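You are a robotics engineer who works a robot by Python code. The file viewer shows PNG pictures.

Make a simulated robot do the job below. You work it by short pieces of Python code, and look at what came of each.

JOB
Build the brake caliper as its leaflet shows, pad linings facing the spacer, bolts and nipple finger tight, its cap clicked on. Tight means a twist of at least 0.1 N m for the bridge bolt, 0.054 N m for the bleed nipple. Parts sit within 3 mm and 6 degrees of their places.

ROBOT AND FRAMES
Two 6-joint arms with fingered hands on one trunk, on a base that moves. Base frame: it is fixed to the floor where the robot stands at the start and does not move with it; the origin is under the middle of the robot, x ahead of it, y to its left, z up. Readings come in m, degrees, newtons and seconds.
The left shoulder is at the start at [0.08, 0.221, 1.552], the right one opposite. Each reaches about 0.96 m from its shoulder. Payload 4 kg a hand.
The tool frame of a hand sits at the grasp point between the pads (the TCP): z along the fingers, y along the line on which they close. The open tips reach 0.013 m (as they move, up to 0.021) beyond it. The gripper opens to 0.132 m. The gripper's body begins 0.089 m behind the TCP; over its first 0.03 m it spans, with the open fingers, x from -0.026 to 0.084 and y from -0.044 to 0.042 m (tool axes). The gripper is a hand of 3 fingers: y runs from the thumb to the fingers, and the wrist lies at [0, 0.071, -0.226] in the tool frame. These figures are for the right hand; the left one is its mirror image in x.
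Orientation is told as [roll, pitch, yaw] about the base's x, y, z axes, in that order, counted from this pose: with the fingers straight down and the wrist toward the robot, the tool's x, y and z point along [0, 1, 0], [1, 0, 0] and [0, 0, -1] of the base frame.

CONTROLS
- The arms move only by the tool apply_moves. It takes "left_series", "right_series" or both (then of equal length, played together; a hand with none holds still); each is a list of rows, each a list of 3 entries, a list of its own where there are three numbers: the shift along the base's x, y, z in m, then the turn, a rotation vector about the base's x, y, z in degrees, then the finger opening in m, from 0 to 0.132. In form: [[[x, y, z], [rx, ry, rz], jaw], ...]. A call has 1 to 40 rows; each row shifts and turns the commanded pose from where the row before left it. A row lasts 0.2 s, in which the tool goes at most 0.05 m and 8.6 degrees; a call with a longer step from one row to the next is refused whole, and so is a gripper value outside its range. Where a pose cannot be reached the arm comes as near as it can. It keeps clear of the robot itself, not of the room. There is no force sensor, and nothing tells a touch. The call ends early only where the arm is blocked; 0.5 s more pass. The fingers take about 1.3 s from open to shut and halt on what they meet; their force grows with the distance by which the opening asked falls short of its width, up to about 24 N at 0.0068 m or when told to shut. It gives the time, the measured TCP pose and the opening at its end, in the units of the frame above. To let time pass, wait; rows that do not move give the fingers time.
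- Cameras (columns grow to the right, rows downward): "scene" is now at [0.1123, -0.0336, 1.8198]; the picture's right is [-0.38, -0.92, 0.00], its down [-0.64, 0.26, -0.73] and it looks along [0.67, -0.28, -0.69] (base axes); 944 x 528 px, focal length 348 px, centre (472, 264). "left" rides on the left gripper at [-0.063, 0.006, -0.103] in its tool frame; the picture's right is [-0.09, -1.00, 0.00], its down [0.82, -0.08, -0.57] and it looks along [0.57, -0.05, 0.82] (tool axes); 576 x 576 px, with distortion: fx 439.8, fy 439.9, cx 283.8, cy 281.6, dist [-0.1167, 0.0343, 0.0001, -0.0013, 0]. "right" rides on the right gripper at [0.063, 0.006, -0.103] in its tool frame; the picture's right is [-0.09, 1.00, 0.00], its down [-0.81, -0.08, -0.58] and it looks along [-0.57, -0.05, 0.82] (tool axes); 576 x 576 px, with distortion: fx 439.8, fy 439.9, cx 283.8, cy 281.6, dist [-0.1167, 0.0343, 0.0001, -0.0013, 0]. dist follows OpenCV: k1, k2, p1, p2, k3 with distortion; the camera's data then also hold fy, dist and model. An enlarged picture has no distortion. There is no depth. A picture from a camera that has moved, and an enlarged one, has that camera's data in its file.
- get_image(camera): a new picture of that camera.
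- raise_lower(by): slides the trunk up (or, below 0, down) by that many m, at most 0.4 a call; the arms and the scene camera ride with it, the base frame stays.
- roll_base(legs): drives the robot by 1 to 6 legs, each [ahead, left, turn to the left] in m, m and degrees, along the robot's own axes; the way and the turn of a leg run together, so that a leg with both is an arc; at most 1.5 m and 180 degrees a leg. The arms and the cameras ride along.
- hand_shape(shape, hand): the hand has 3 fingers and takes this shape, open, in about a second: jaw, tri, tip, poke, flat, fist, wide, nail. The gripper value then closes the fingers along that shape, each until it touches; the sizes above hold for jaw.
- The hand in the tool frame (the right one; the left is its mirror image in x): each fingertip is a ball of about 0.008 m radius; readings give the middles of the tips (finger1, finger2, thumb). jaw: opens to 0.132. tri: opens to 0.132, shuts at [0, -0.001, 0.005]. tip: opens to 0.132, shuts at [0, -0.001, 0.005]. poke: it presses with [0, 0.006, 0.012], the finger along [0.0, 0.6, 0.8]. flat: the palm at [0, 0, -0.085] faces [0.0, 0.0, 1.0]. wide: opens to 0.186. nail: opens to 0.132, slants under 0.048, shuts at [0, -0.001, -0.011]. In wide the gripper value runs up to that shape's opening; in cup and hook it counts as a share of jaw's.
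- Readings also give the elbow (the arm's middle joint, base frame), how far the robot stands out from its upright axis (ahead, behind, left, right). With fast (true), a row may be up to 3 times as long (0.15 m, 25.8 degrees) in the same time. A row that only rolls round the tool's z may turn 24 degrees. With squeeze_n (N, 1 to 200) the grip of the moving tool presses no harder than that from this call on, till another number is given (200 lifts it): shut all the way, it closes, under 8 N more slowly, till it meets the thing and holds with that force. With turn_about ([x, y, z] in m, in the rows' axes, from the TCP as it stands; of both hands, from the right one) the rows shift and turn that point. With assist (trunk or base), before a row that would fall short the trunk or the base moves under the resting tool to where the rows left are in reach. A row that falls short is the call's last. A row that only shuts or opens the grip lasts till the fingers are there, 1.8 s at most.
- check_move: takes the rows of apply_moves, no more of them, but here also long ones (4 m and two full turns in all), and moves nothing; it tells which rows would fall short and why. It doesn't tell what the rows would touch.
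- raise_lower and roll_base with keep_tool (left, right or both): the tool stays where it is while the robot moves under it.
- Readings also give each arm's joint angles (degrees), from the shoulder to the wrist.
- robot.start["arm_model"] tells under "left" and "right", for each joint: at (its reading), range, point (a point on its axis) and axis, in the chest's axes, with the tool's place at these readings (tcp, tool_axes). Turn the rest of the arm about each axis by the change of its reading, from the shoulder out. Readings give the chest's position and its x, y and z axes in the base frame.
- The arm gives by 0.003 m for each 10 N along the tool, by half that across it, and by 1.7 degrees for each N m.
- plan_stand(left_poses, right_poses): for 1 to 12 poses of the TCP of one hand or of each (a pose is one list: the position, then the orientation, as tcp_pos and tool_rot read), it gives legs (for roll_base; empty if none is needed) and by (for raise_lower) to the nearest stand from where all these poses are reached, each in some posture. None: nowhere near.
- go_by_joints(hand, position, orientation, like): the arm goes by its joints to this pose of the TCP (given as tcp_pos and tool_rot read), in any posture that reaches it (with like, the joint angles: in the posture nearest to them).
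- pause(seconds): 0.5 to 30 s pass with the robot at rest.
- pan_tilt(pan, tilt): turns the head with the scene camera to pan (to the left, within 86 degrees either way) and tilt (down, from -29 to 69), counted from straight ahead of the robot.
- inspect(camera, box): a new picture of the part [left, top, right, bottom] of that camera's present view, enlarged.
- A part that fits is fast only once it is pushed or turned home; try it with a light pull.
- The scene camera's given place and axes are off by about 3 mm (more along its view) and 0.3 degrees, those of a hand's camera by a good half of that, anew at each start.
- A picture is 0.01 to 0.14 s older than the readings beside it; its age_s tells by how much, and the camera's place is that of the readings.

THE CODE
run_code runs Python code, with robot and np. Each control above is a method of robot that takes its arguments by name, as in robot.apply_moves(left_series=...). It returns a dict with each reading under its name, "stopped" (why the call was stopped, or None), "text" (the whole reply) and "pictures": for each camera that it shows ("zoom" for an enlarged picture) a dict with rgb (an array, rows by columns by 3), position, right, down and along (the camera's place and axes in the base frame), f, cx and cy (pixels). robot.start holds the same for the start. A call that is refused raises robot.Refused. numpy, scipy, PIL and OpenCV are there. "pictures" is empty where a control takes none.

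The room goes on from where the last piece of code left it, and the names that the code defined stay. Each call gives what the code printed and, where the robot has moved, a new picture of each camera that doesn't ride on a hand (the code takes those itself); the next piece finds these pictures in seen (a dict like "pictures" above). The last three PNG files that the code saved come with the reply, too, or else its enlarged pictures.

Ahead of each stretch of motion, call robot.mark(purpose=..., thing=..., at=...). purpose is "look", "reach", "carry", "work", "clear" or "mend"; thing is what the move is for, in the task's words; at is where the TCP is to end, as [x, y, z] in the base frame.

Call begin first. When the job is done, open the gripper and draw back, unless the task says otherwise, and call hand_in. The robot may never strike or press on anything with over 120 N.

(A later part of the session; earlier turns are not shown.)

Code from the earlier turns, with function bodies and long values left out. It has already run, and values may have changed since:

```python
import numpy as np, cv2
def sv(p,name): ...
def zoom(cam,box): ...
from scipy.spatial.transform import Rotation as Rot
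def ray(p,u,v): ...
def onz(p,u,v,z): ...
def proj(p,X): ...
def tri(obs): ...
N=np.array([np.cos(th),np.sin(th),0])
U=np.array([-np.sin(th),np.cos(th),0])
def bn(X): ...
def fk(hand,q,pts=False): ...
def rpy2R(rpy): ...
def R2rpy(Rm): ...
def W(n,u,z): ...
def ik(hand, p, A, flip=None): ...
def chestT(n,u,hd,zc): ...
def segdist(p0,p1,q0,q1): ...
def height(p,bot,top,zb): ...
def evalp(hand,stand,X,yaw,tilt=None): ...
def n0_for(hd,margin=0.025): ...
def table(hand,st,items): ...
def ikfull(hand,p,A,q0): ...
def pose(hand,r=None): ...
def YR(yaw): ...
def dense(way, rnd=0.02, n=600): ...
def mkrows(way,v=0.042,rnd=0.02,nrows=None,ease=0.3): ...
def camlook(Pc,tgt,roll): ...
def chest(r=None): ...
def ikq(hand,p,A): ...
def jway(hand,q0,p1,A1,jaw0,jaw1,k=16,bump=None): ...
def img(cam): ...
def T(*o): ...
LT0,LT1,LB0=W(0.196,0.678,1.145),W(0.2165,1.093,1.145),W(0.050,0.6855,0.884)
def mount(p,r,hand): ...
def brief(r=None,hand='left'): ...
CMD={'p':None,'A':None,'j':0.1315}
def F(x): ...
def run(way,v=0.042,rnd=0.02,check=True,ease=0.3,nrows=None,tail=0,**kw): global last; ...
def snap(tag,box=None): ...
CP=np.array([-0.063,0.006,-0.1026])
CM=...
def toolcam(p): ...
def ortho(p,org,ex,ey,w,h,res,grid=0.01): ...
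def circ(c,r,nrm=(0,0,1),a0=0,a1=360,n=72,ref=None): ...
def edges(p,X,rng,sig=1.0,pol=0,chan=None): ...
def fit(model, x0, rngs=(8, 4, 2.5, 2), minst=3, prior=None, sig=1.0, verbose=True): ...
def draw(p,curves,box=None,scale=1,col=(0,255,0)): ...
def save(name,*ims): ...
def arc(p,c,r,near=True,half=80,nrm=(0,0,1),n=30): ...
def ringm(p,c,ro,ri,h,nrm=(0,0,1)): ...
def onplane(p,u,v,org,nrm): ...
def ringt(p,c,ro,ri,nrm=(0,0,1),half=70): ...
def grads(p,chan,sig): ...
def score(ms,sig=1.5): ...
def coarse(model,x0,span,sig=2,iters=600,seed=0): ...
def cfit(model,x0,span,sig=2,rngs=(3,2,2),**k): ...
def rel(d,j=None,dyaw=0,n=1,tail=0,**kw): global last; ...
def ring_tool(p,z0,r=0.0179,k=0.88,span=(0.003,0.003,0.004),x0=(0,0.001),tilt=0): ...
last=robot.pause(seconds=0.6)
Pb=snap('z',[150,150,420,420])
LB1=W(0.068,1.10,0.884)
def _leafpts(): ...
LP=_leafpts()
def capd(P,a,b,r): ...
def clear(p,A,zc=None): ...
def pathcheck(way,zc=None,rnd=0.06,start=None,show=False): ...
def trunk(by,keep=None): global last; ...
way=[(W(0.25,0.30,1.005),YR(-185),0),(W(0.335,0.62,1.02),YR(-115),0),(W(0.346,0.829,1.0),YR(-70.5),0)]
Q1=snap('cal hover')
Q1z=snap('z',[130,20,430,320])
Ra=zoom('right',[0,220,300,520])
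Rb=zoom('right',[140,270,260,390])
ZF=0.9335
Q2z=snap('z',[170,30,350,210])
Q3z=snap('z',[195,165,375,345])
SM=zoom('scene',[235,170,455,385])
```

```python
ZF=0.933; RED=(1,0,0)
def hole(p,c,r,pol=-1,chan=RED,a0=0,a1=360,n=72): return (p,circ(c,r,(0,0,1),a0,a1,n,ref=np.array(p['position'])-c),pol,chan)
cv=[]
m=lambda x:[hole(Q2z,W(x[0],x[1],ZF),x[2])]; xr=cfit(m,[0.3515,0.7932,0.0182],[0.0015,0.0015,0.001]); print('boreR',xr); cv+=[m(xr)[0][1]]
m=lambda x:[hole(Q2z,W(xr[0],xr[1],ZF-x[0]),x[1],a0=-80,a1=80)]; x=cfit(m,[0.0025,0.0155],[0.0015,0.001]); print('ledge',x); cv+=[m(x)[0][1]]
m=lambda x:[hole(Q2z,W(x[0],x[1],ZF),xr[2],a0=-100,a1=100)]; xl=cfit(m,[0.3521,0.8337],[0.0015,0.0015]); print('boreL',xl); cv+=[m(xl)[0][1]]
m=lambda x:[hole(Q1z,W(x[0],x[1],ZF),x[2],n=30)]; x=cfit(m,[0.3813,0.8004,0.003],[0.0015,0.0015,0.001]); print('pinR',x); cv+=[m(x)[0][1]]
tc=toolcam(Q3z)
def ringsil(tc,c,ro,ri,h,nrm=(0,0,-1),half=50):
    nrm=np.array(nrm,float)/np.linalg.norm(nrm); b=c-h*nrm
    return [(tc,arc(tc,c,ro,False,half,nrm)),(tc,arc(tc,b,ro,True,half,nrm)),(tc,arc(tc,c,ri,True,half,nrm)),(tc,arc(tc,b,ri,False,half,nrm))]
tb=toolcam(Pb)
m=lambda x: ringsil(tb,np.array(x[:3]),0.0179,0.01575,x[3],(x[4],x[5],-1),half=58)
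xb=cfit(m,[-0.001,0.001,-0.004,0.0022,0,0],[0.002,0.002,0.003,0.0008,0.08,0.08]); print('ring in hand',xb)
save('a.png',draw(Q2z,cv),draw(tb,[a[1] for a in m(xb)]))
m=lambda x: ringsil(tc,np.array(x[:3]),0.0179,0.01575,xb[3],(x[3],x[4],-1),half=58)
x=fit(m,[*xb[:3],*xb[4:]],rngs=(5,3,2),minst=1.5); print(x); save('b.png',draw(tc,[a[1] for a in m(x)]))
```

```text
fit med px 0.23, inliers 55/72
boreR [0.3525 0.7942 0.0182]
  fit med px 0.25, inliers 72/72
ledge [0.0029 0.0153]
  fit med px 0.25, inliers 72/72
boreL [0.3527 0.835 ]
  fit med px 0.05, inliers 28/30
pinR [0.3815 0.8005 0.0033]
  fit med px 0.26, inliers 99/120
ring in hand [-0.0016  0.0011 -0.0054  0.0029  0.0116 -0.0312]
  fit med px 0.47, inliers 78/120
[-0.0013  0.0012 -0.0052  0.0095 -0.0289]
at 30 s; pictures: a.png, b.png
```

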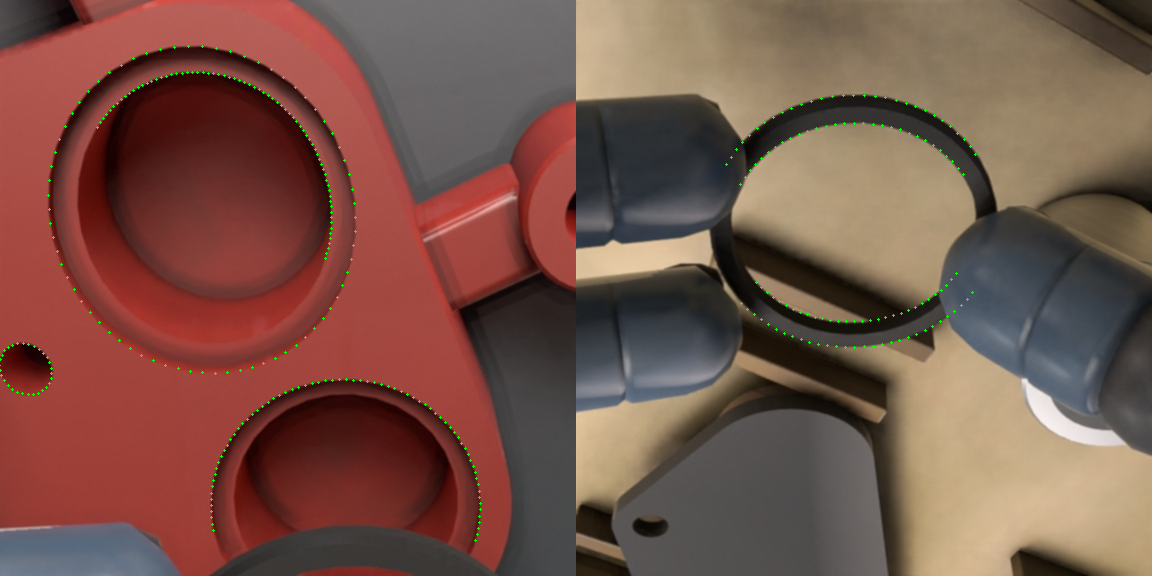

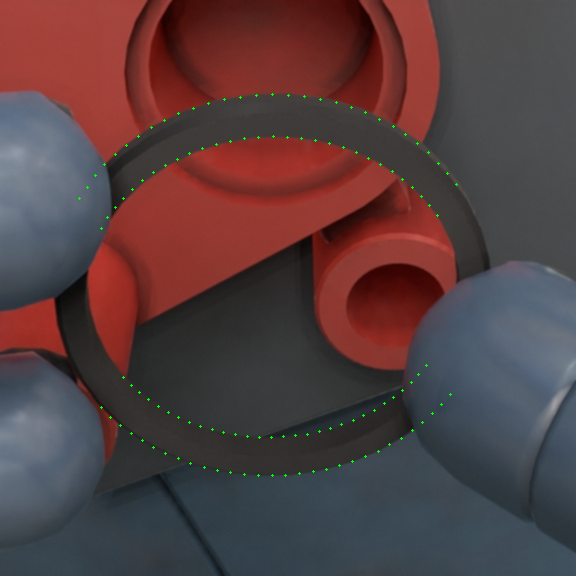

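```python
BL=W(0.3527,0.835,ZF); BR=W(0.3525,0.7942,ZF)
A=CMD['A']; inh=np.array([-0.0014,0.0011,0])
tg=BL-A@inh; tg[2]=0.9395
print(clear(tg,A))
run([(tg+[0,0,0.04],A,0),(tg,A,0)],v=0.025,rnd=0.01,tail=2)
Q4=snap('low'); Q4z=snap('z',[195,150,375,330]); save('a.png',Q4['rgb'],Q4z['rgb'])
Ra=zoom('right',[0,220,300,520]); Rb=zoom('right',[170,280,266,376]); save('b.png',Ra['rgb'],Rb['rgb'])
```

```text
{'cl': np.float64(0.05414664028055859), 'q6': np.float64(97.73440557955055), 'D': np.float64(0.7076198597601517), 'q1': np.float64(82.4619587477515), 'q4': np.float64(34.210631137740755)}
t 31.5 stopped None | tcp [0.3522 0.8366 0.9387] rot [0.1, 0.0, -70.3] open 0.0219 tips [[-0.0128, 0.0206, -0.0107], [0.0118, 0.0209, -0.0103], [0.0002, -0.0188, -0.012]] q [82.9, 38.4, 0.0, 33.1, -31.0, -97.1, -49.3] chest z 1.5813 {}
   err mm (n,u,z) [-0.2 -0.2 -0.8] rows 6
at 32 s; pictures: scene, a.png, b.png
```

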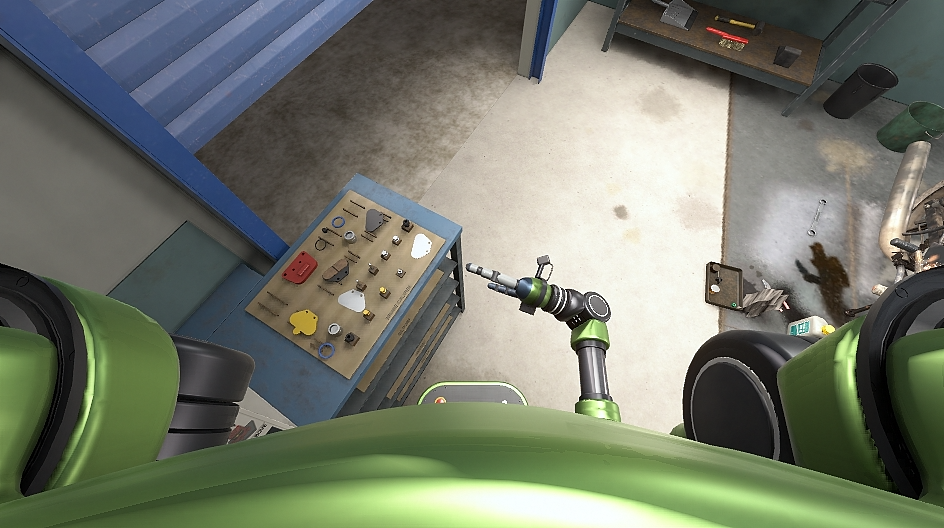

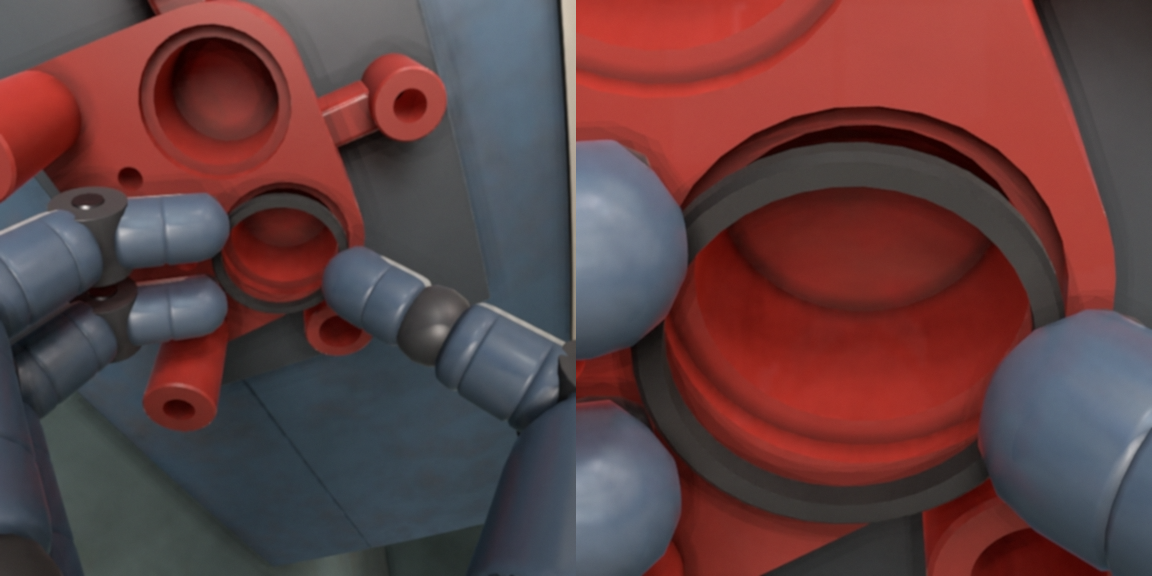

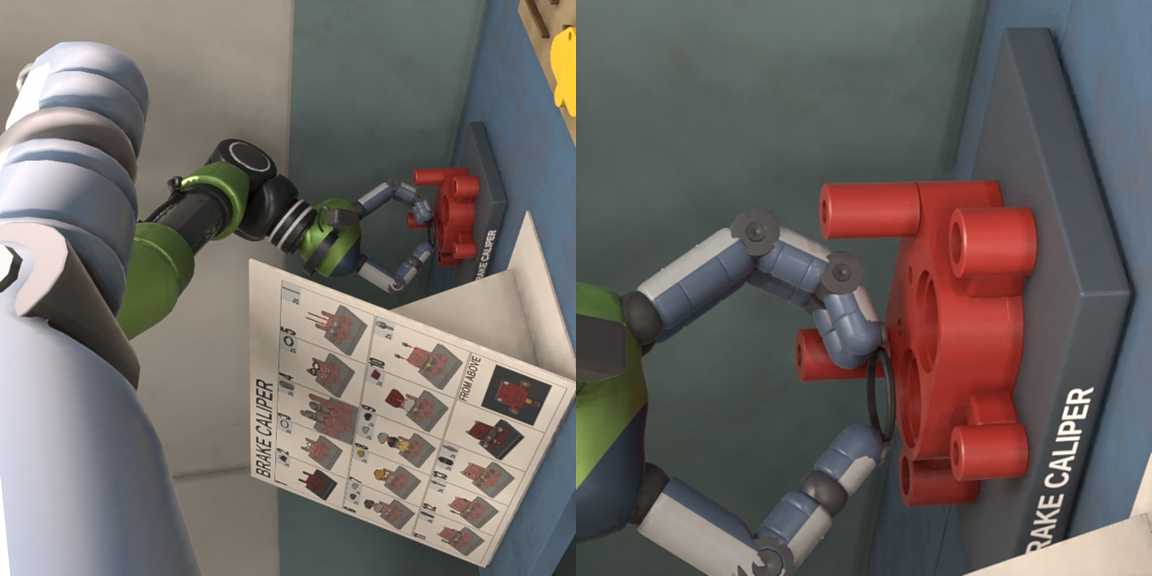

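```python
Q5z=snap('z',[110,0,450,340])
def cmdcam(p):
    q={k:p[k] for k in p if k in ('f','fy','cx','cy','dist','rgb')}; A=p['cmdA']; M=np.array([p['right'],p['down'],p['along']]).T
    q.update(position=p['cmd']+A@CP,right=M[:,0],down=M[:,1],along=M[:,2]); return q
def calp(x,a,b,h=0):
    c,s=np.cos(x[3]),np.sin(x[3]); return W(x[0]+c*a-s*b,x[1]+s*a+c*b,x[2]+h)
# x: n,u,z,psi | b,Rc,pin_n,pin_u,Rpin,nip_n,nip_h,Rnip | offset of view 2
def calmodel(x):
    o=[]
    for p,dx,lo in ((cmdcam(Q1z),np.zeros(3),0),(cmdcam(Q5z),x[12:15],1)):
        y=np.r_[x[:3]+dx,x[3]]
        o+=[hole(p,calp(y,0,-x[4]),x[5]),hole(p,calp(y,0,x[4]),x[5],a0=-60 if lo else -100,a1=60 if lo else 100,n=40),hole(p,calp(y,x[6],-x[7]),x[8],n=24),hole(p,calp(y,x[9],0,x[10]),x[11],n=30)]
    return o
x0=np.array([0.3526,0.8146,0.933,0,0.0204,0.0182,0.029,0.014,0.0033,-0.044,-0.006,0.0042,0,0,0])
x0=coarse(calmodel,x0,[0.001,0.001,0,0,0,0,0,0,0,0.001,0.001,0.0005,0.0015,0.0015,0.001])
x=fit(calmodel,x0,rngs=(4,3,2,2),prior=lambda x:x[12:15]*8000); print(x[:12].round(5),x[12:]*1000)
ms=calmodel(x); save('a.png',draw(ms[0][0],[a[1] for a in ms[:4]]),draw(ms[4][0],[a[1] for a in ms[4:]]))
XC=x.copy()
print('boreL in cmd frame',bn(calp(np.r_[x[:3]+x[12:15],x[3]],0,x[4])))
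tc=toolcam(Q4z)
m=lambda x: ringsil(tc,np.array(x[:3]),0.0179,0.01575,0.0029,(x[3],x[4],-1),half=55)
xr=fit(m,[-0.0014,0.0011,-0.0053,0.01,-0.03],rngs=(5,3,2),minst=1.5); print('ring',xr,bn(cmdcam(Q4z)['position']+np.array([Q4z['right'],Q4z['down'],Q4z['along']]).T@CM.T@(xr[:3]-CP)))
```

```text
fit med px 0.22, inliers 287/335
[ 0.3524  0.816   0.9346 -0.0046  0.0204  0.0182  0.0289  0.0139  0.0033 -0.0438 -0.0059  0.0043] [-0.841  -0.5527 -0.0029]
boreL in cmd frame [0.3517 0.8358 0.9346]
  fit med px 0.77, inliers 66/120
ring [-0.002   0.0011 -0.0065  0.0313 -0.0384] [0.3523 0.8345 0.946 ]
at 32 s; pictures: a.png
```

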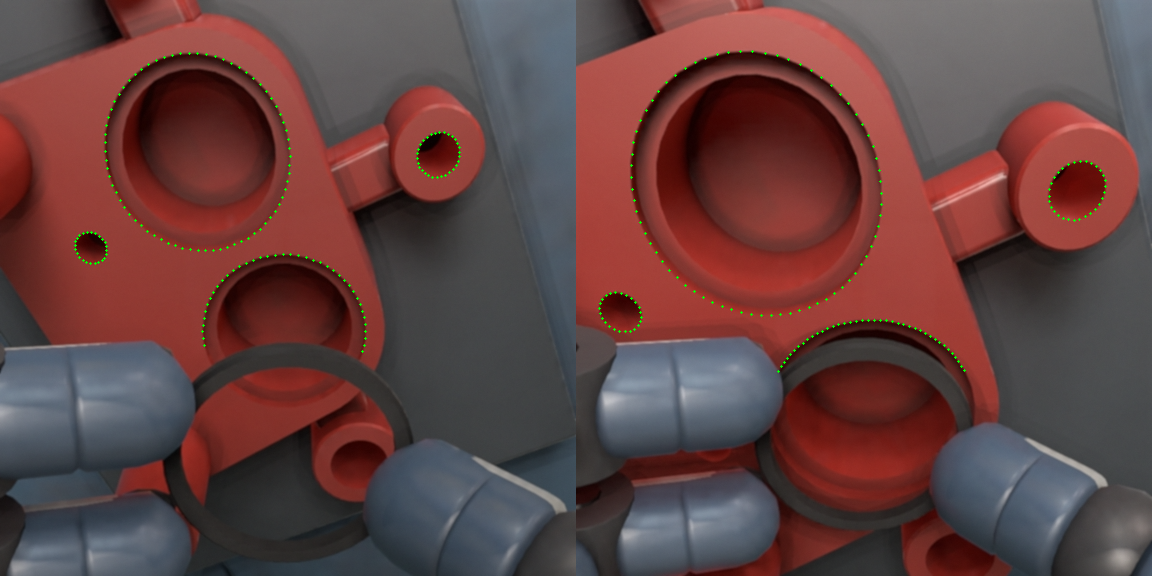

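```python
rel([-0.0004,0.0007,-0.005],n=2,tail=3)
Q6z=snap('z',[200,170,365,335]); Q7z=snap('z',[110,0,450,340])
def calfit(p,x0=None,parts=('R','L','pinR','nip'),half=60,span=0.0012):
    q=cmdcam(p); X=XC
    def m(y):
        o=[]
        if 'R' in parts: o.append(hole(q,calp(y,0,-X[4]),X[5]))
        if 'L' in parts: o.append(hole(q,calp(y,0,X[4]),X[5],a0=-half,a1=half,n=40))
        if 'pinR' in parts: o.append(hole(q,calp(y,X[6],-X[7]),X[8],n=24))
        if 'pinL' in parts: o.append(hole(q,calp(y,X[6],X[7]),X[8],n=24))
        if 'nip' in parts: o.append(hole(q,calp(y,X[9],0,X[10]),X[11],n=30))
        return o
    y=cfit(m,np.r_[XC[:3]+XC[12:15],XC[3]] if x0 is None else x0,[span,span,span,0.004]); return y,m(y)
y,ms=calfit(Q7z,half=50); print(y,'boreL',bn(calp(y,0,XC[4])))
save('a.png',Q6z['rgb'],draw(ms[0][0],[a[1] for a in ms]))
sv(zoom('right',[185,305,245,365]),'b.png')
```

```text
t 32.6 stopped None | tcp [0.3529 0.8377 0.9328] rot [0.1, 0.0, -70.3] open 0.0219 tips [[-0.0128, 0.0206, -0.0107], [0.0118, 0.0209, -0.0103], [0.0002, -0.0188, -0.012]] q [82.9, 39.0, 0.0, 31.1, -31.0, -95.9, -48.7] chest z 1.5813 {}
   err mm [ 0.9  0.3 -1.7]
  fit med px 0.23, inliers 134/166
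[ 0.3524  0.8159  0.9343 -0.0048] boreL [0.3525 0.8363 0.9343]
at 33 s; pictures: scene, a.png, b.png
```

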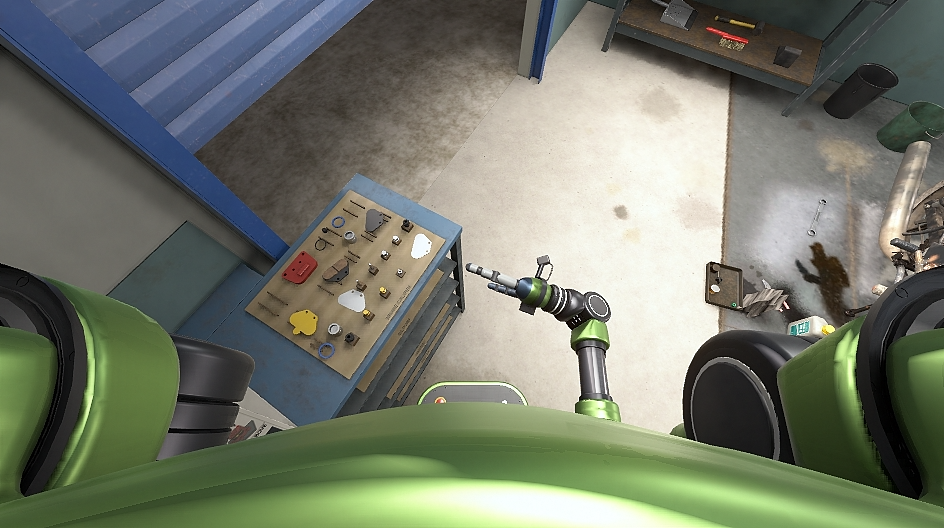

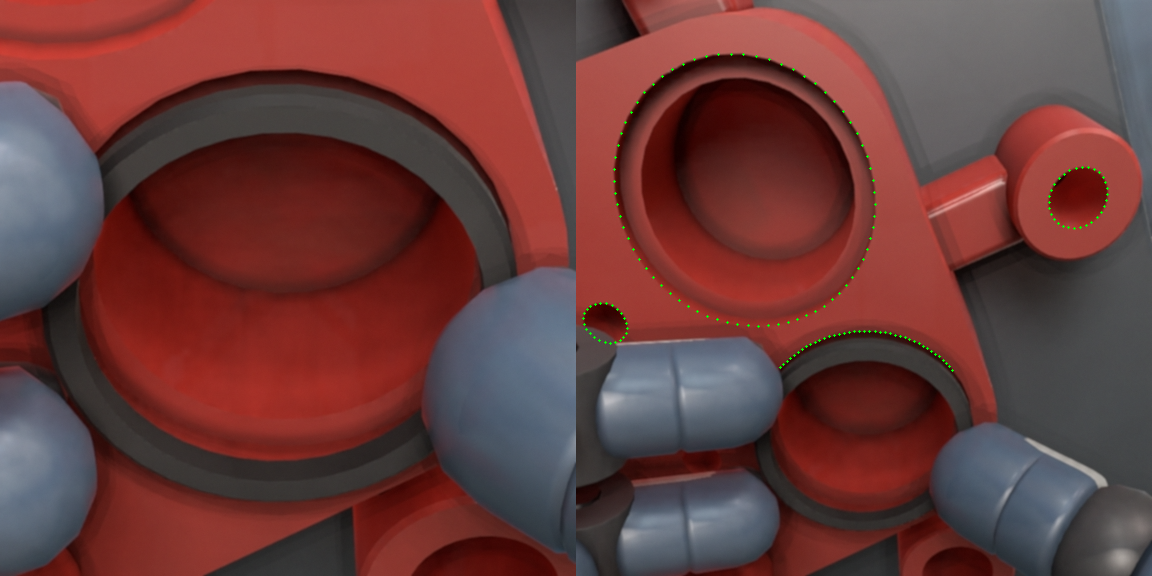

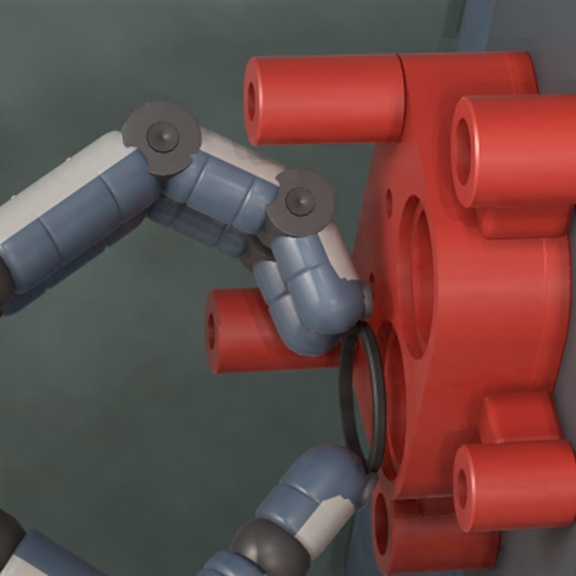

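```python
Rc=zoom('right',[170,280,266,376])
Q8=snap('full'); Q8z=snap('z',[120,280,380,540]); Qa=snap('z',[0,40,200,240])
y7=y.copy()
q1=cmdcam(Q1); q8=cmdcam(Q8z)
def m(x):
    return [hole(q1,calp(XC,x[0],-x[1],x[2]),x[3],n=30),hole(q8,calp(y7,x[0],x[1],x[2]),x[3],n=30),hole(q8,calp(y7,x[0],x[1],x[2]),x[4],pol=1,a0=100,a1=260,n=30)]
xp=cfit(m,[0.039,0.038,0.033,0.004,0.0085],[0.002,0.002,0.002,0.001,0.001]); print('post',xp)
a1=draw(q8,[a[1] for a in m(xp)[1:]])
q1z=cmdcam(Q1z)
def m2(x): return [hole(q1z,calp(XC,x[0],x[1],x[2]),x[3],n=30),hole(q8,calp(y7,x[0],x[1],x[2]),x[3],a0=110,a1=250,n=20)]
xe=cfit(m2,[0,0.061,-0.004,0.006],[0.002,0.002,0.002,0.001]); print('ear',xe)
CAL=dict(b=XC[4],Rc=XC[5],pin=(XC[6],XC[7]),Rpin=XC[8],nip=(XC[9],XC[10],XC[11]),post=xp,ear=xe)
def rmodel(p,y):
    o=[]
    pc=calp(y,xp[0],-xp[1],xp[2])
    o+=[(p,arc(p,pc,xp[4],False,80,n=30))]
    d=(p['position']-pc)*[1,1,0]; d/=np.linalg.norm(d); s=np.cross([0,0,1],d)
    for sg in (1,-1): o.append((p,pc+sg*s*xp[4]+np.linspace(-0.003,-0.022,15)[:,None]*np.array([0,0,1.])))
    o+=[(p,circ(calp(y,0,-XC[4]),XC[5],n=50))]
    o+=[(p,circ(calp(y,XC[9],0,XC[10]),XC[11],n=20)),(p,circ(calp(y,xe[0],-xe[1],xe[2]),xe[3],n=20))]
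    return o
def shifted(p,d):
    q=dict(p); q['cx']=p['cx']+d[0]; q['cy']=p['cy']+d[1]; return q
d=cfit(lambda d: rmodel(shifted(Rc,d),y7),[0,0],[14,14],sig=1.5); print('shift',d)
Rs=shifted(Rc,d)
ql=cmdcam(Q6z)
def m3(x):
    c=W(*x[:3]); nr=x[3]*N+x[4]*U+[0,0,1]
    return ringsil(ql,c,0.0179,0.01575,0.0029,nr,half=55)+ringsil(Rs,c,0.0179,0.01575,0.0029,nr,half=60)[:3]
xr=cfit(m3,[0.3525,0.836,0.940,0,0],[0.001,0.0015,0.002,0.06,0.06],sig=1.5); print('ring',xr,'bore',bn(calp(y7,0,XC[4])))
save('a.png',a1,draw(ql,[a[1] for a in m3(xr)[:4]]))
save('b.png',draw(Rs,[a[1] for a in rmodel(Rs,y7)+m3(xr)[4:]],[200,160,460,520],2.5))
```

```text
fit med px 0.21, inliers 72/90
post [0.0388 0.0378 0.033  0.0042 0.0095]
  fit med px 0.03, inliers 18/50
ear [ 0.0005  0.0701 -0.0178  0.0078]
  fit med px 0.38, inliers 102/150
shift [ 1.5739 -0.106 ]
  fit med px 0.84, inliers 106/210
ring [ 0.3521  0.8352  0.9415 -0.0149  0.0465] bore [0.3525 0.8363 0.9343]
at 33 s; pictures: a.png, b.png
```

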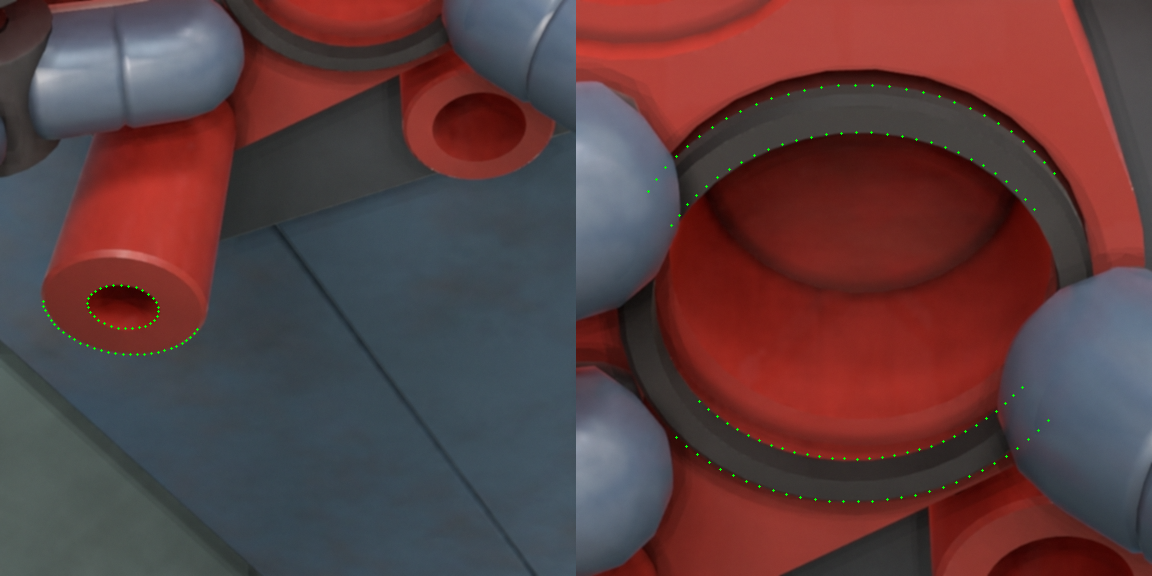

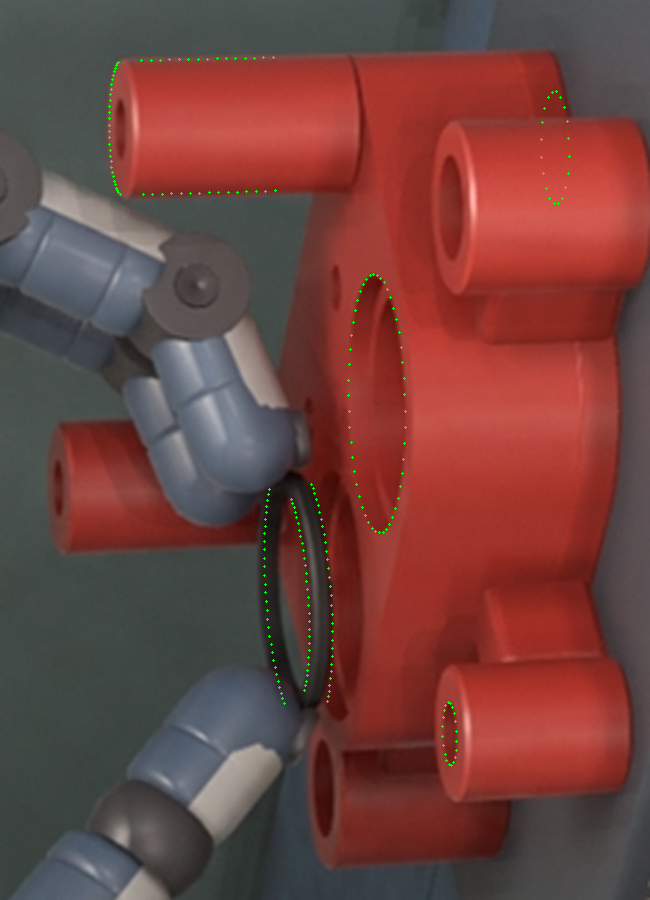

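```python
def m3(x):
    c=W(*x[:3]); nr=x[3]*N+x[4]*U+[0,0,1]
    return ringsil(ql,c,x[5],x[6],x[7],nr,half=52)+ringsil(Rs,c,x[5],x[6],x[7],nr,half=62)
xr2=fit(m3,[*xr,0.0177,0.0155,0.0027],rngs=(3,2,2,1.5),sig=0.8); print('ring',xr2.round(5),'bore',bn(calp(y7,0,XC[4])))
save('b.png',draw(Rs,[a[1] for a in m3(xr2)[4:]],[280,330,360,460],6),draw(ql,[a[1] for a in m3(xr2)[:4]]))
def m2(x): return [hole(q1z,calp(XC,x[0],x[1],x[2]),x[3],n=30),(Rs,circ(calp(y7,x[0],-x[1],x[2]),x[3],n=30))]
xe=cfit(m2,[0,0.061,-0.004,0.006],[0.002,0.002,0.002,0.001]); print('ear',xe)
```

```text
fit med px 0.30, inliers 200/240
ring [ 0.3519  0.8348  0.9415 -0.0368  0.0097  0.0177  0.015   0.002 ] bore [0.3525 0.8363 0.9343]
  fit med px 0.21, inliers 43/60
ear [-0.002   0.0616 -0.0041  0.0072]
at 33 s; pictures: b.png
```

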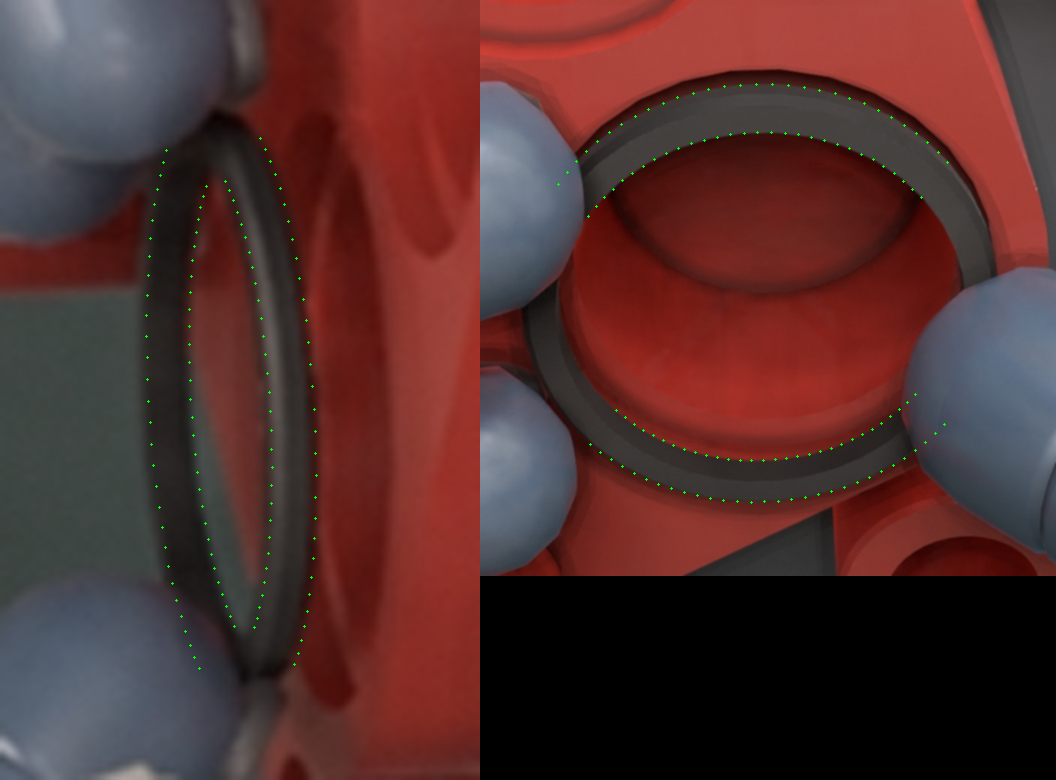

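```python
CAL['ear']=xe; xe=xe.copy()
RS_=dict(ro=0.0177,ri=0.01515,h=0.0022)
rel([0.0005,0.0014,-0.0028],n=2,tail=3)
def ringstate(dims,x0,calparts=('R','L','pinR','nip'),box=(200,170,365,335),cbox=(110,0,450,340),lhalf=50):
    global y7,Rs,ql
    pz=snap('z',list(box)); pc=snap('z',list(cbox)); Rc=zoom('right',[170,280,266,376])
    y7,ms=calfit(pc,half=lhalf,parts=calparts,x0=y7)
    d=cfit(lambda d: rmodel(shifted(Rc,d),y7),[0,0],[10,10],sig=1.5); Rs=shifted(Rc,d); ql=cmdcam(pz)
    def m3(x):
        c=W(*x[:3]); nr=x[3]*N+x[4]*U+[0,0,1]
        return ringsil(ql,c,dims['ro'],dims['ri'],dims['h'],nr,half=52)+ringsil(Rs,c,dims['ro'],dims['ri'],dims['h'],nr,half=62)
    x=cfit(m3,x0,[0.001,0.0015,0.002,0.05,0.05],sig=1.5)
    print('cal',y7,'shift',d,'\nring',x.round(5),'boreL',bn(calp(y7,0,XC[4])),'boreR',bn(calp(y7,0,-XC[4])))
    c=proj(Rs,W(*x[:3])).astype(int)
    save('b.png',draw(Rs,[a[1] for a in m3(x)[4:]],[c[0]-50,c[1]-70,c[0]+50,c[1]+70],4),draw(ql,[a[1] for a in m3(x)[:4]]))
    return x
x=ringstate(RS_,[0.3524,0.8362,0.9387,-0.03,0.01])
```

```text
t 33.7 stopped None | tcp [0.3534 0.8397 0.931 ] rot [0.1, 0.0, -70.3] open 0.0219 tips [[-0.0128, 0.0206, -0.0107], [0.0118, 0.0209, -0.0103], [0.0002, -0.0188, -0.012]] q [83.0, 40.0, 0.0, 28.6, -31.0, -94.6, -48.0] chest z 1.5813 {}
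   err mm [ 0.8  0.8 -0.7]
  fit med px 0.25, inliers 128/166
  fit med px 0.26, inliers 122/150
  fit med px 0.49, inliers 212/240
cal [ 0.352   0.8158  0.9341 -0.0068] shift [ 0.9595 -0.7421] 
ring [ 0.3524  0.8363  0.9388 -0.0335  0.0164] boreL [0.3522 0.8362 0.9341] boreR [0.3519 0.7955 0.9341]
at 34 s; pictures: scene, b.png
```

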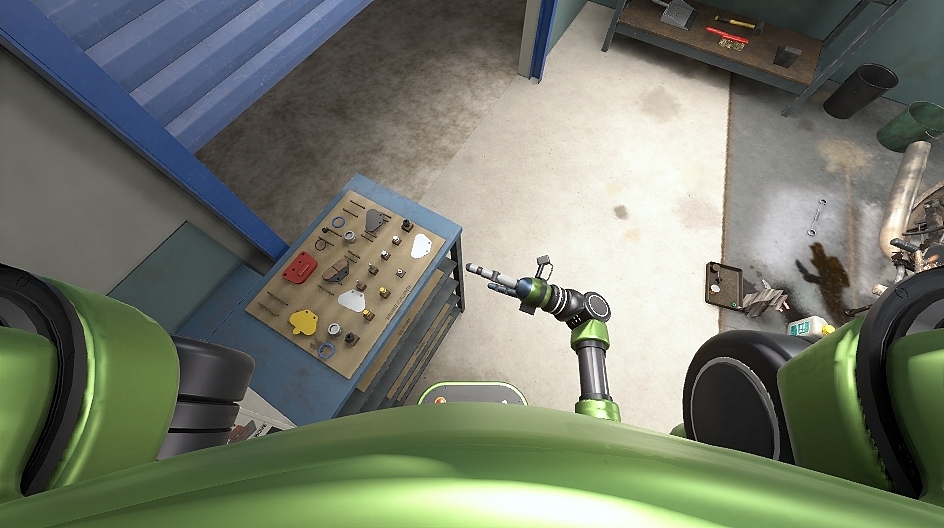

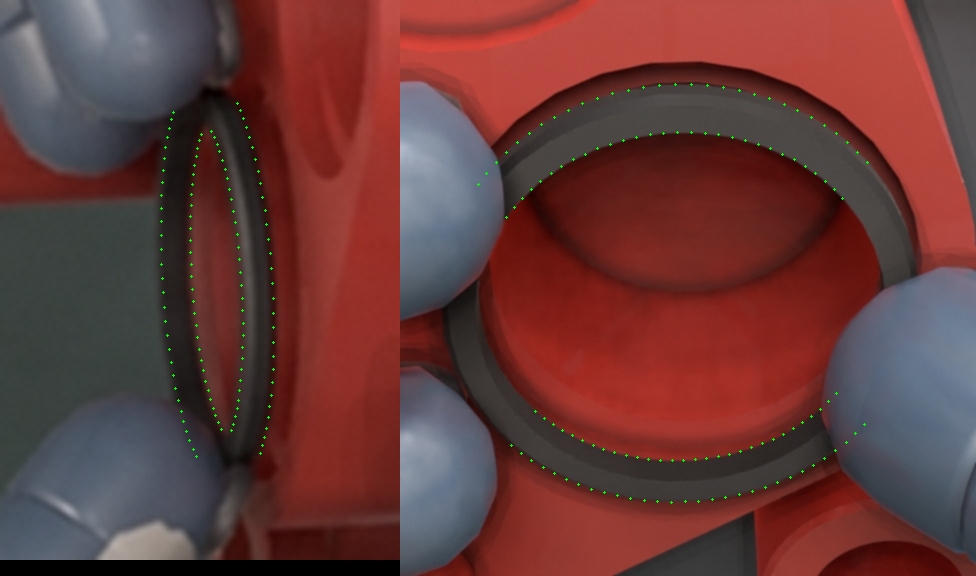

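```python
rel([-0.0002,-0.0001,-0.0012],n=1,tail=3)
Pa=snap('z',[200,170,365,335])
robot.mark(purpose='clear',thing='piston seal',at=F(CMD['p']))
rel([0,0,0],j=0.030,tail=2)
Pb=snap('z',[200,170,365,335]); save('a.png',Pa['rgb'],Pb['rgb'])
sv(zoom('right',[185,305,245,365]),'b.png')
```

```text
t 34.6 stopped None | tcp [0.3513 0.8401 0.9305] rot [0.1, 0.0, -70.3] open 0.0219 tips [[-0.0128, 0.0206, -0.0107], [0.0118, 0.0209, -0.0103], [0.0002, -0.0188, -0.012]] q [83.1, 40.5, 0.0, 27.5, -30.9, -94.1, -47.7] chest z 1.5813 {}
   err mm [-1.   1.3  0. ]
t 36.0 stopped None | tcp [0.3516 0.8401 0.9306] rot [0.1, 0.0, -70.3] open 0.0299 tips [[-0.0119, 0.0229, -0.0101], [0.0115, 0.023, -0.0109], [0.0, -0.0238, -0.0115]] q [83.1, 40.5, 0.0, 27.5, -30.9, -94.1, -47.7] chest z 1.5813 {}
   err mm [-0.8  1.3  0.1]
at 36 s; pictures: scene, a.png, b.png
```

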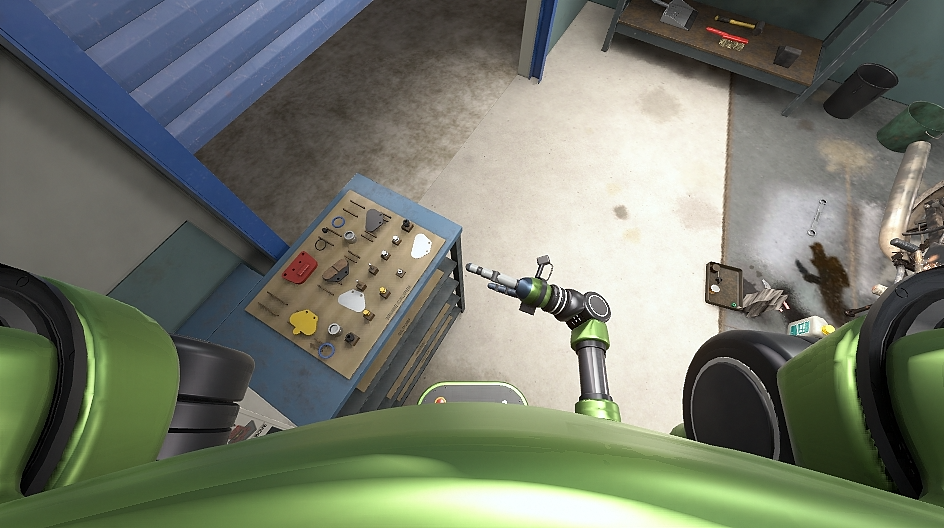

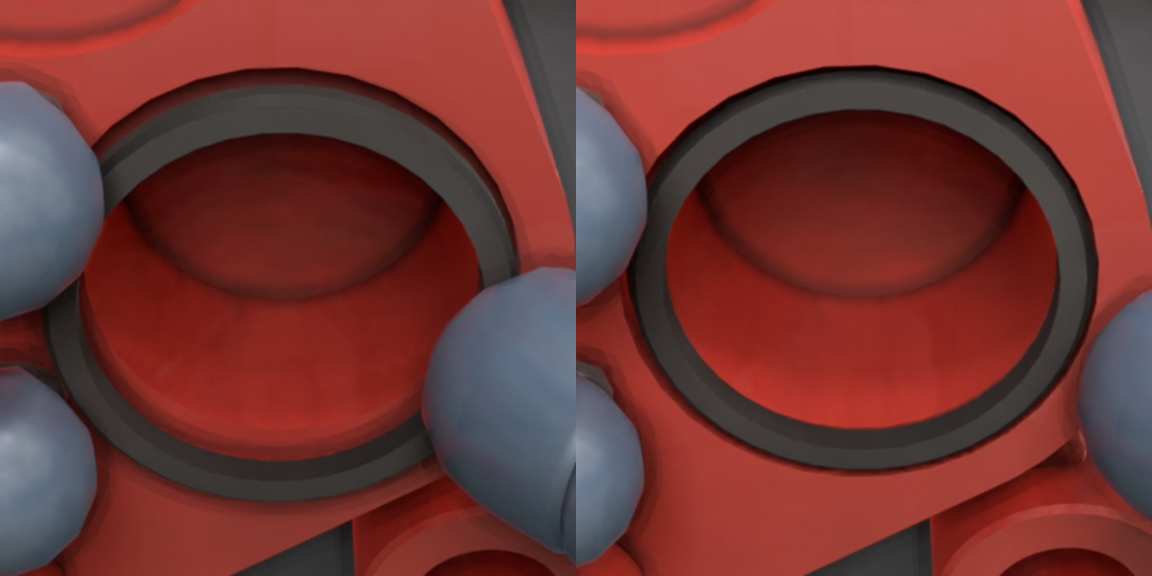

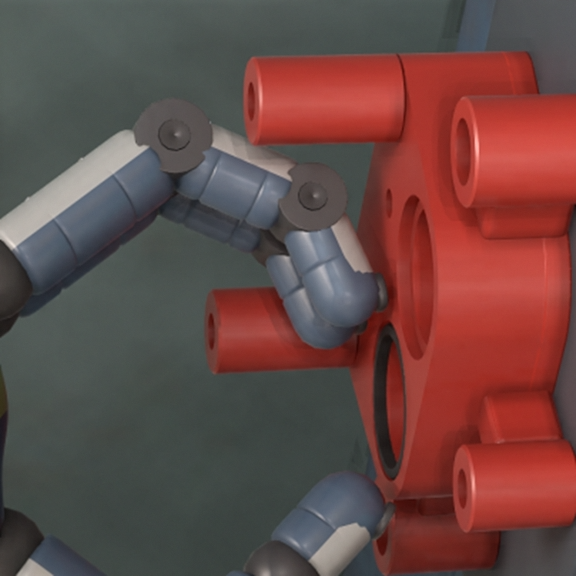

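```python
for yw in (-220.5,-205,-190): print(yw,clear(W(0.334,0.276,0.886),YR(yw)))
def up(z): 
    p=CMD['p'].copy(); p[2]=z; return p
way=[(up(1.0),CMD['A'],0.03),(W(0.335,0.62,1.01),YR(-115),0.04),(W(0.333,0.36,0.99),YR(-195),0.041),(W(0.333,0.28,0.935),YR(-220.5),0.041)]
pathcheck(way,rnd=0.04)
robot.mark(purpose='reach',thing='piston seal (second)',at=F(W(0.334,0.276,0.888)))
run(way,rnd=0.04,tail=1)
P1=snap('seal1 hover'); P1z=snap('z',[170,80,400,310]); save('a.png',P1['rgb'],P1z['rgb'])
R_=img('right'); c=proj(R_,W(0.334,0.276,0.893)).astype(int); Rz=zoom('right',[int(c[0])-48,int(c[1])-48,int(c[0])+48,int(c[1])+48]); sv(Rz,'b.png')
```

```text
-220.5 {'cl': np.float64(0.2230185838851224), 'q6': np.float64(45.55982518547026), 'D': np.float64(0.6773876280156084), 'q1': np.float64(21.121249079964855), 'q4': np.float64(52.18219364556761)}
-205 {'cl': np.float64(0.23107377004530483), 'q6': np.float64(54.1725725209851), 'D': np.float64(0.6875556968817758), 'q1': np.float64(19.638248684764783), 'q4': np.float64(47.15457036428169)}
-190 {'cl': np.float64(0.24214645170894378), 'q6': np.float64(62.2807392246143), 'D': np.float64(0.6997149647115638), 'q1': np.float64(18.732249263606867), 'q4': np.float64(40.02013454922051)}
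path: clearance 0.040  wrist 111  reach 0.710  q1 83
t 43.0 stopped None | tcp [0.3335 0.2786 0.9342] rot [-0.1, 0.0, 139.5] open 0.0413 tips [[-0.0123, 0.0288, -0.0115], [0.0121, 0.0282, -0.0111], [-0.0004, -0.0305, -0.0119]] q [21.8, 17.0, 0.0, 67.3, -29.2, -54.7, -131.0] chest z 1.581 {}
   err mm (n,u,z) [ 0.5 -1.4 -0.8] rows 31
at 43 s; pictures: scene, a.png, b.png
```

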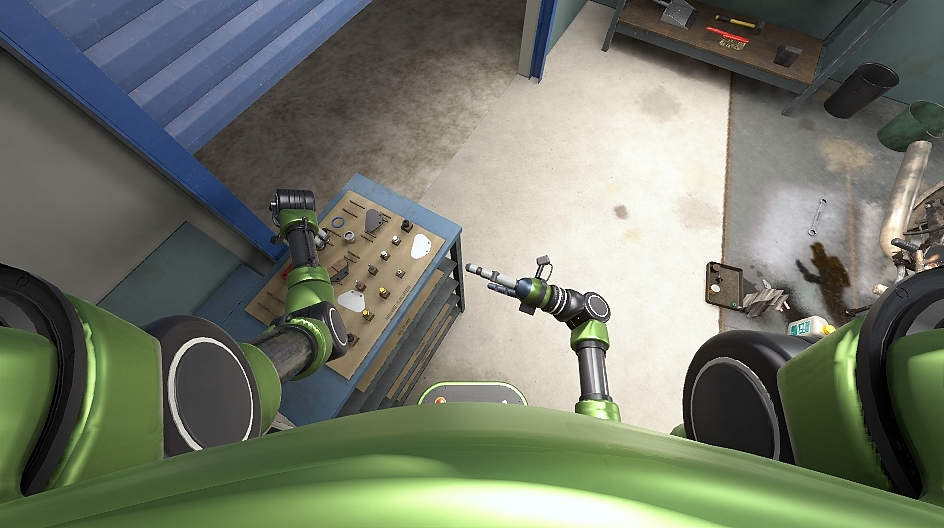

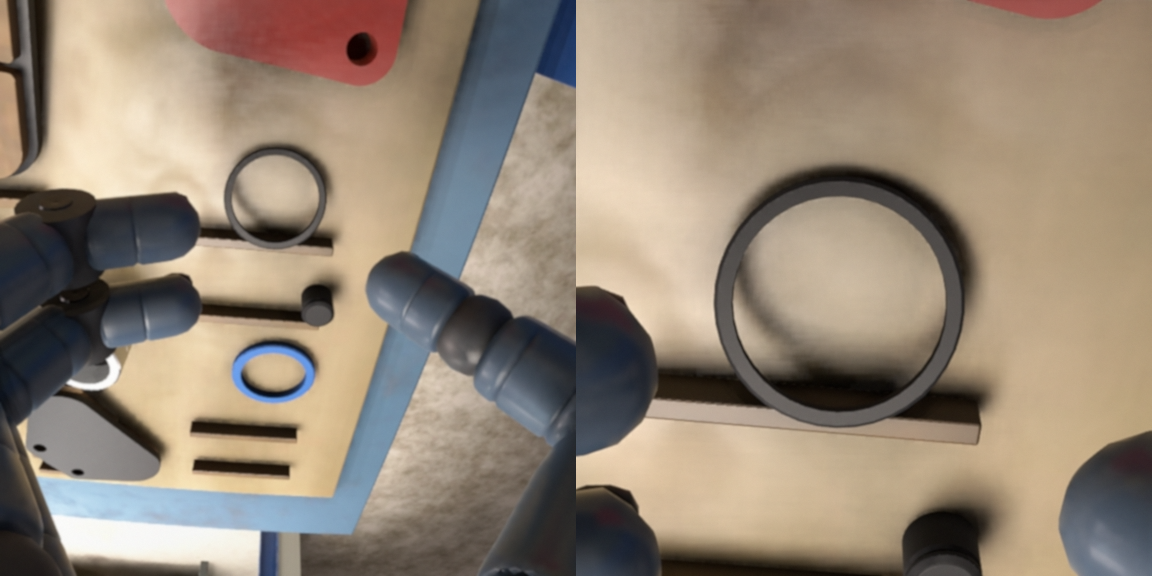

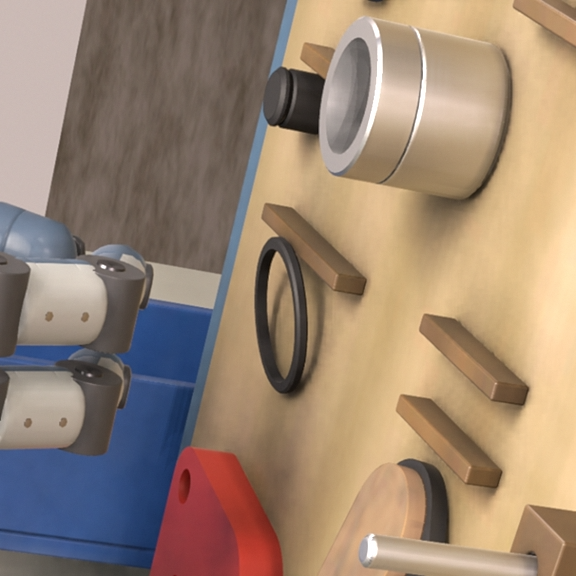

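```python
ZMAT=0.889
ql=cmdcam(P1z)
def m(x):
    c=W(*x[:3]); nr=x[3]*N+x[4]*U+[0,0,1]
    return ringt(ql,c,0.0177,0.0155,nr,half=75)+ringsil(shifted(Rz,x[5:7]),c,0.0177,0.01515,0.0022,nr,half=70)
a=bn(onz(ql,263,304,0.8935)); print(a)
x=cfit(m,[*a,0,0.13,0,0],[0.002,0.002,0.002,0.04,0.06,12,12],sig=1.5); print(x)
save('a.png',draw(ql,[a[1] for a in m(x)[:4]]),draw(shifted(Rz,x[5:7]),[a[1] for a in m(x)[4:]],[200,200,392,420],2.6))
print('rail',bn(onz(ql,404,425,0.894)),bn(onz(ql,403,443,0.894)),bn(onz(ql,90,400,0.894)),bn(onz(ql,90,419,0.894)))
XR=x
```

```text
[0.3297 0.278  0.8935]
  fit med px 0.49, inliers 153/240
[ 0.3297  0.2784  0.896  -0.0176  0.1989 -4.3697 -2.8959]
rail [0.3532 0.2599 0.894 ] [0.3536 0.2567 0.894 ] [0.3045 0.2599 0.894 ] [0.3044 0.2565 0.894 ]
at 43 s; pictures: a.png
```

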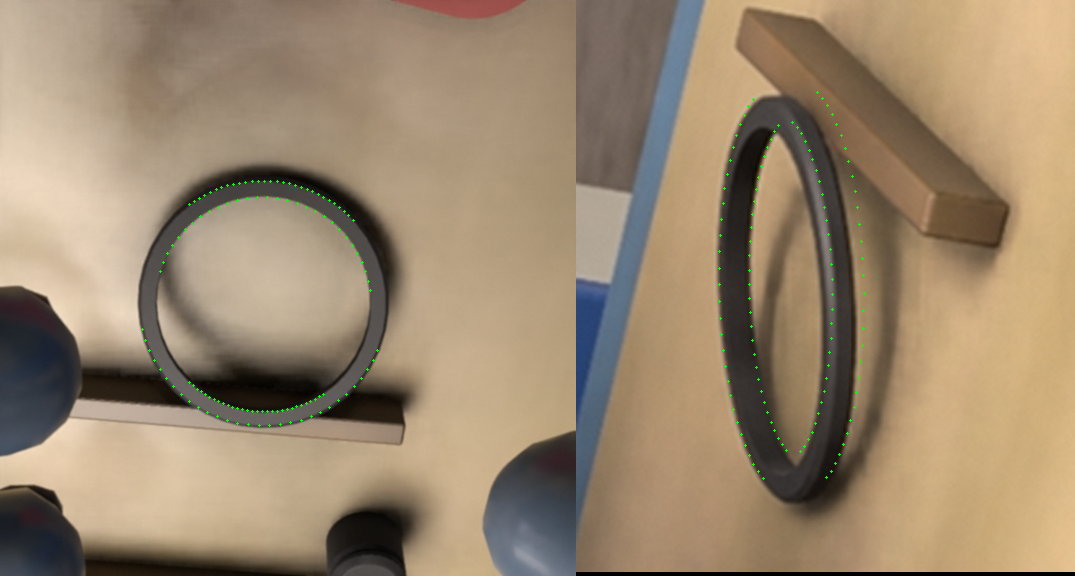

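```python
def tiltR(yaw,nrm):
    nrm=np.array(nrm,float)/np.linalg.norm(nrm); ax=np.cross([0,0,1],nrm); s=np.linalg.norm(ax)
    return (Rot.from_rotvec(ax/s*np.arcsin(s)).as_matrix() if s>1e-9 else np.eye(3))@YR(yaw)
nr=0.203*U+np.array([0,0,1.]); A=tiltR(-220.5,nr); rc=W(0.3297,0.278,0.8954)
tg=rc-A@np.array([-0.0005,0.0015,0.0])
print(clear(tg,A))
run([(tg-A[:,2]*0.018,A,0.041),(tg,A,0.041)],v=0.025,rnd=0.01,tail=2)
P2=snap('seal1 low'); P2z=snap('z',[150,130,420,400])
tc=toolcam(P2z); m=lambda x: ringt(tc,np.array(x[:3]),0.0177,0.0155,(x[3],x[4],-1),half=75)
x=cfit(m,[-0.0005,0.0015,0,0,0],[0.003,0.003,0.003,0.06,0.06]); print(x)
save('a.png',P2['rgb'],draw(tc,[a[1] for a in m(x)]))
def rz(X,h=48):
    c=proj(img('right'),X).astype(int); return zoom('right',[int(c[0])-h,int(c[1])-h,int(c[0])+h,int(c[1])+h])
sv(rz(rc),'b.png')
```

```text
{'cl': np.float64(0.21205177885272286), 'q6': np.float64(39.8499383277639), 'D': np.float64(0.6524364076491125), 'q1': np.float64(25.47171466938556), 'q4': np.float64(62.51360965777643)}
t 44.5 stopped None | tcp [0.3311 0.2766 0.8964] rot [11.5, -0.2, 139.4] open 0.0413 tips [[-0.0123, 0.0288, -0.0115], [0.0121, 0.0282, -0.0111], [-0.0004, -0.0305, -0.0119]] q [26.1, 14.3, 0.0, 63.6, -20.7, -40.3, -130.5] chest z 1.581 {}
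   err mm (n,u,z) [-0.1 -0.9  0.9] rows 7
  fit med px 0.33, inliers 93/120
[ 0.      0.0019  0.     -0.0308  0.0012]
at 45 s; pictures: scene, a.png, b.png
```

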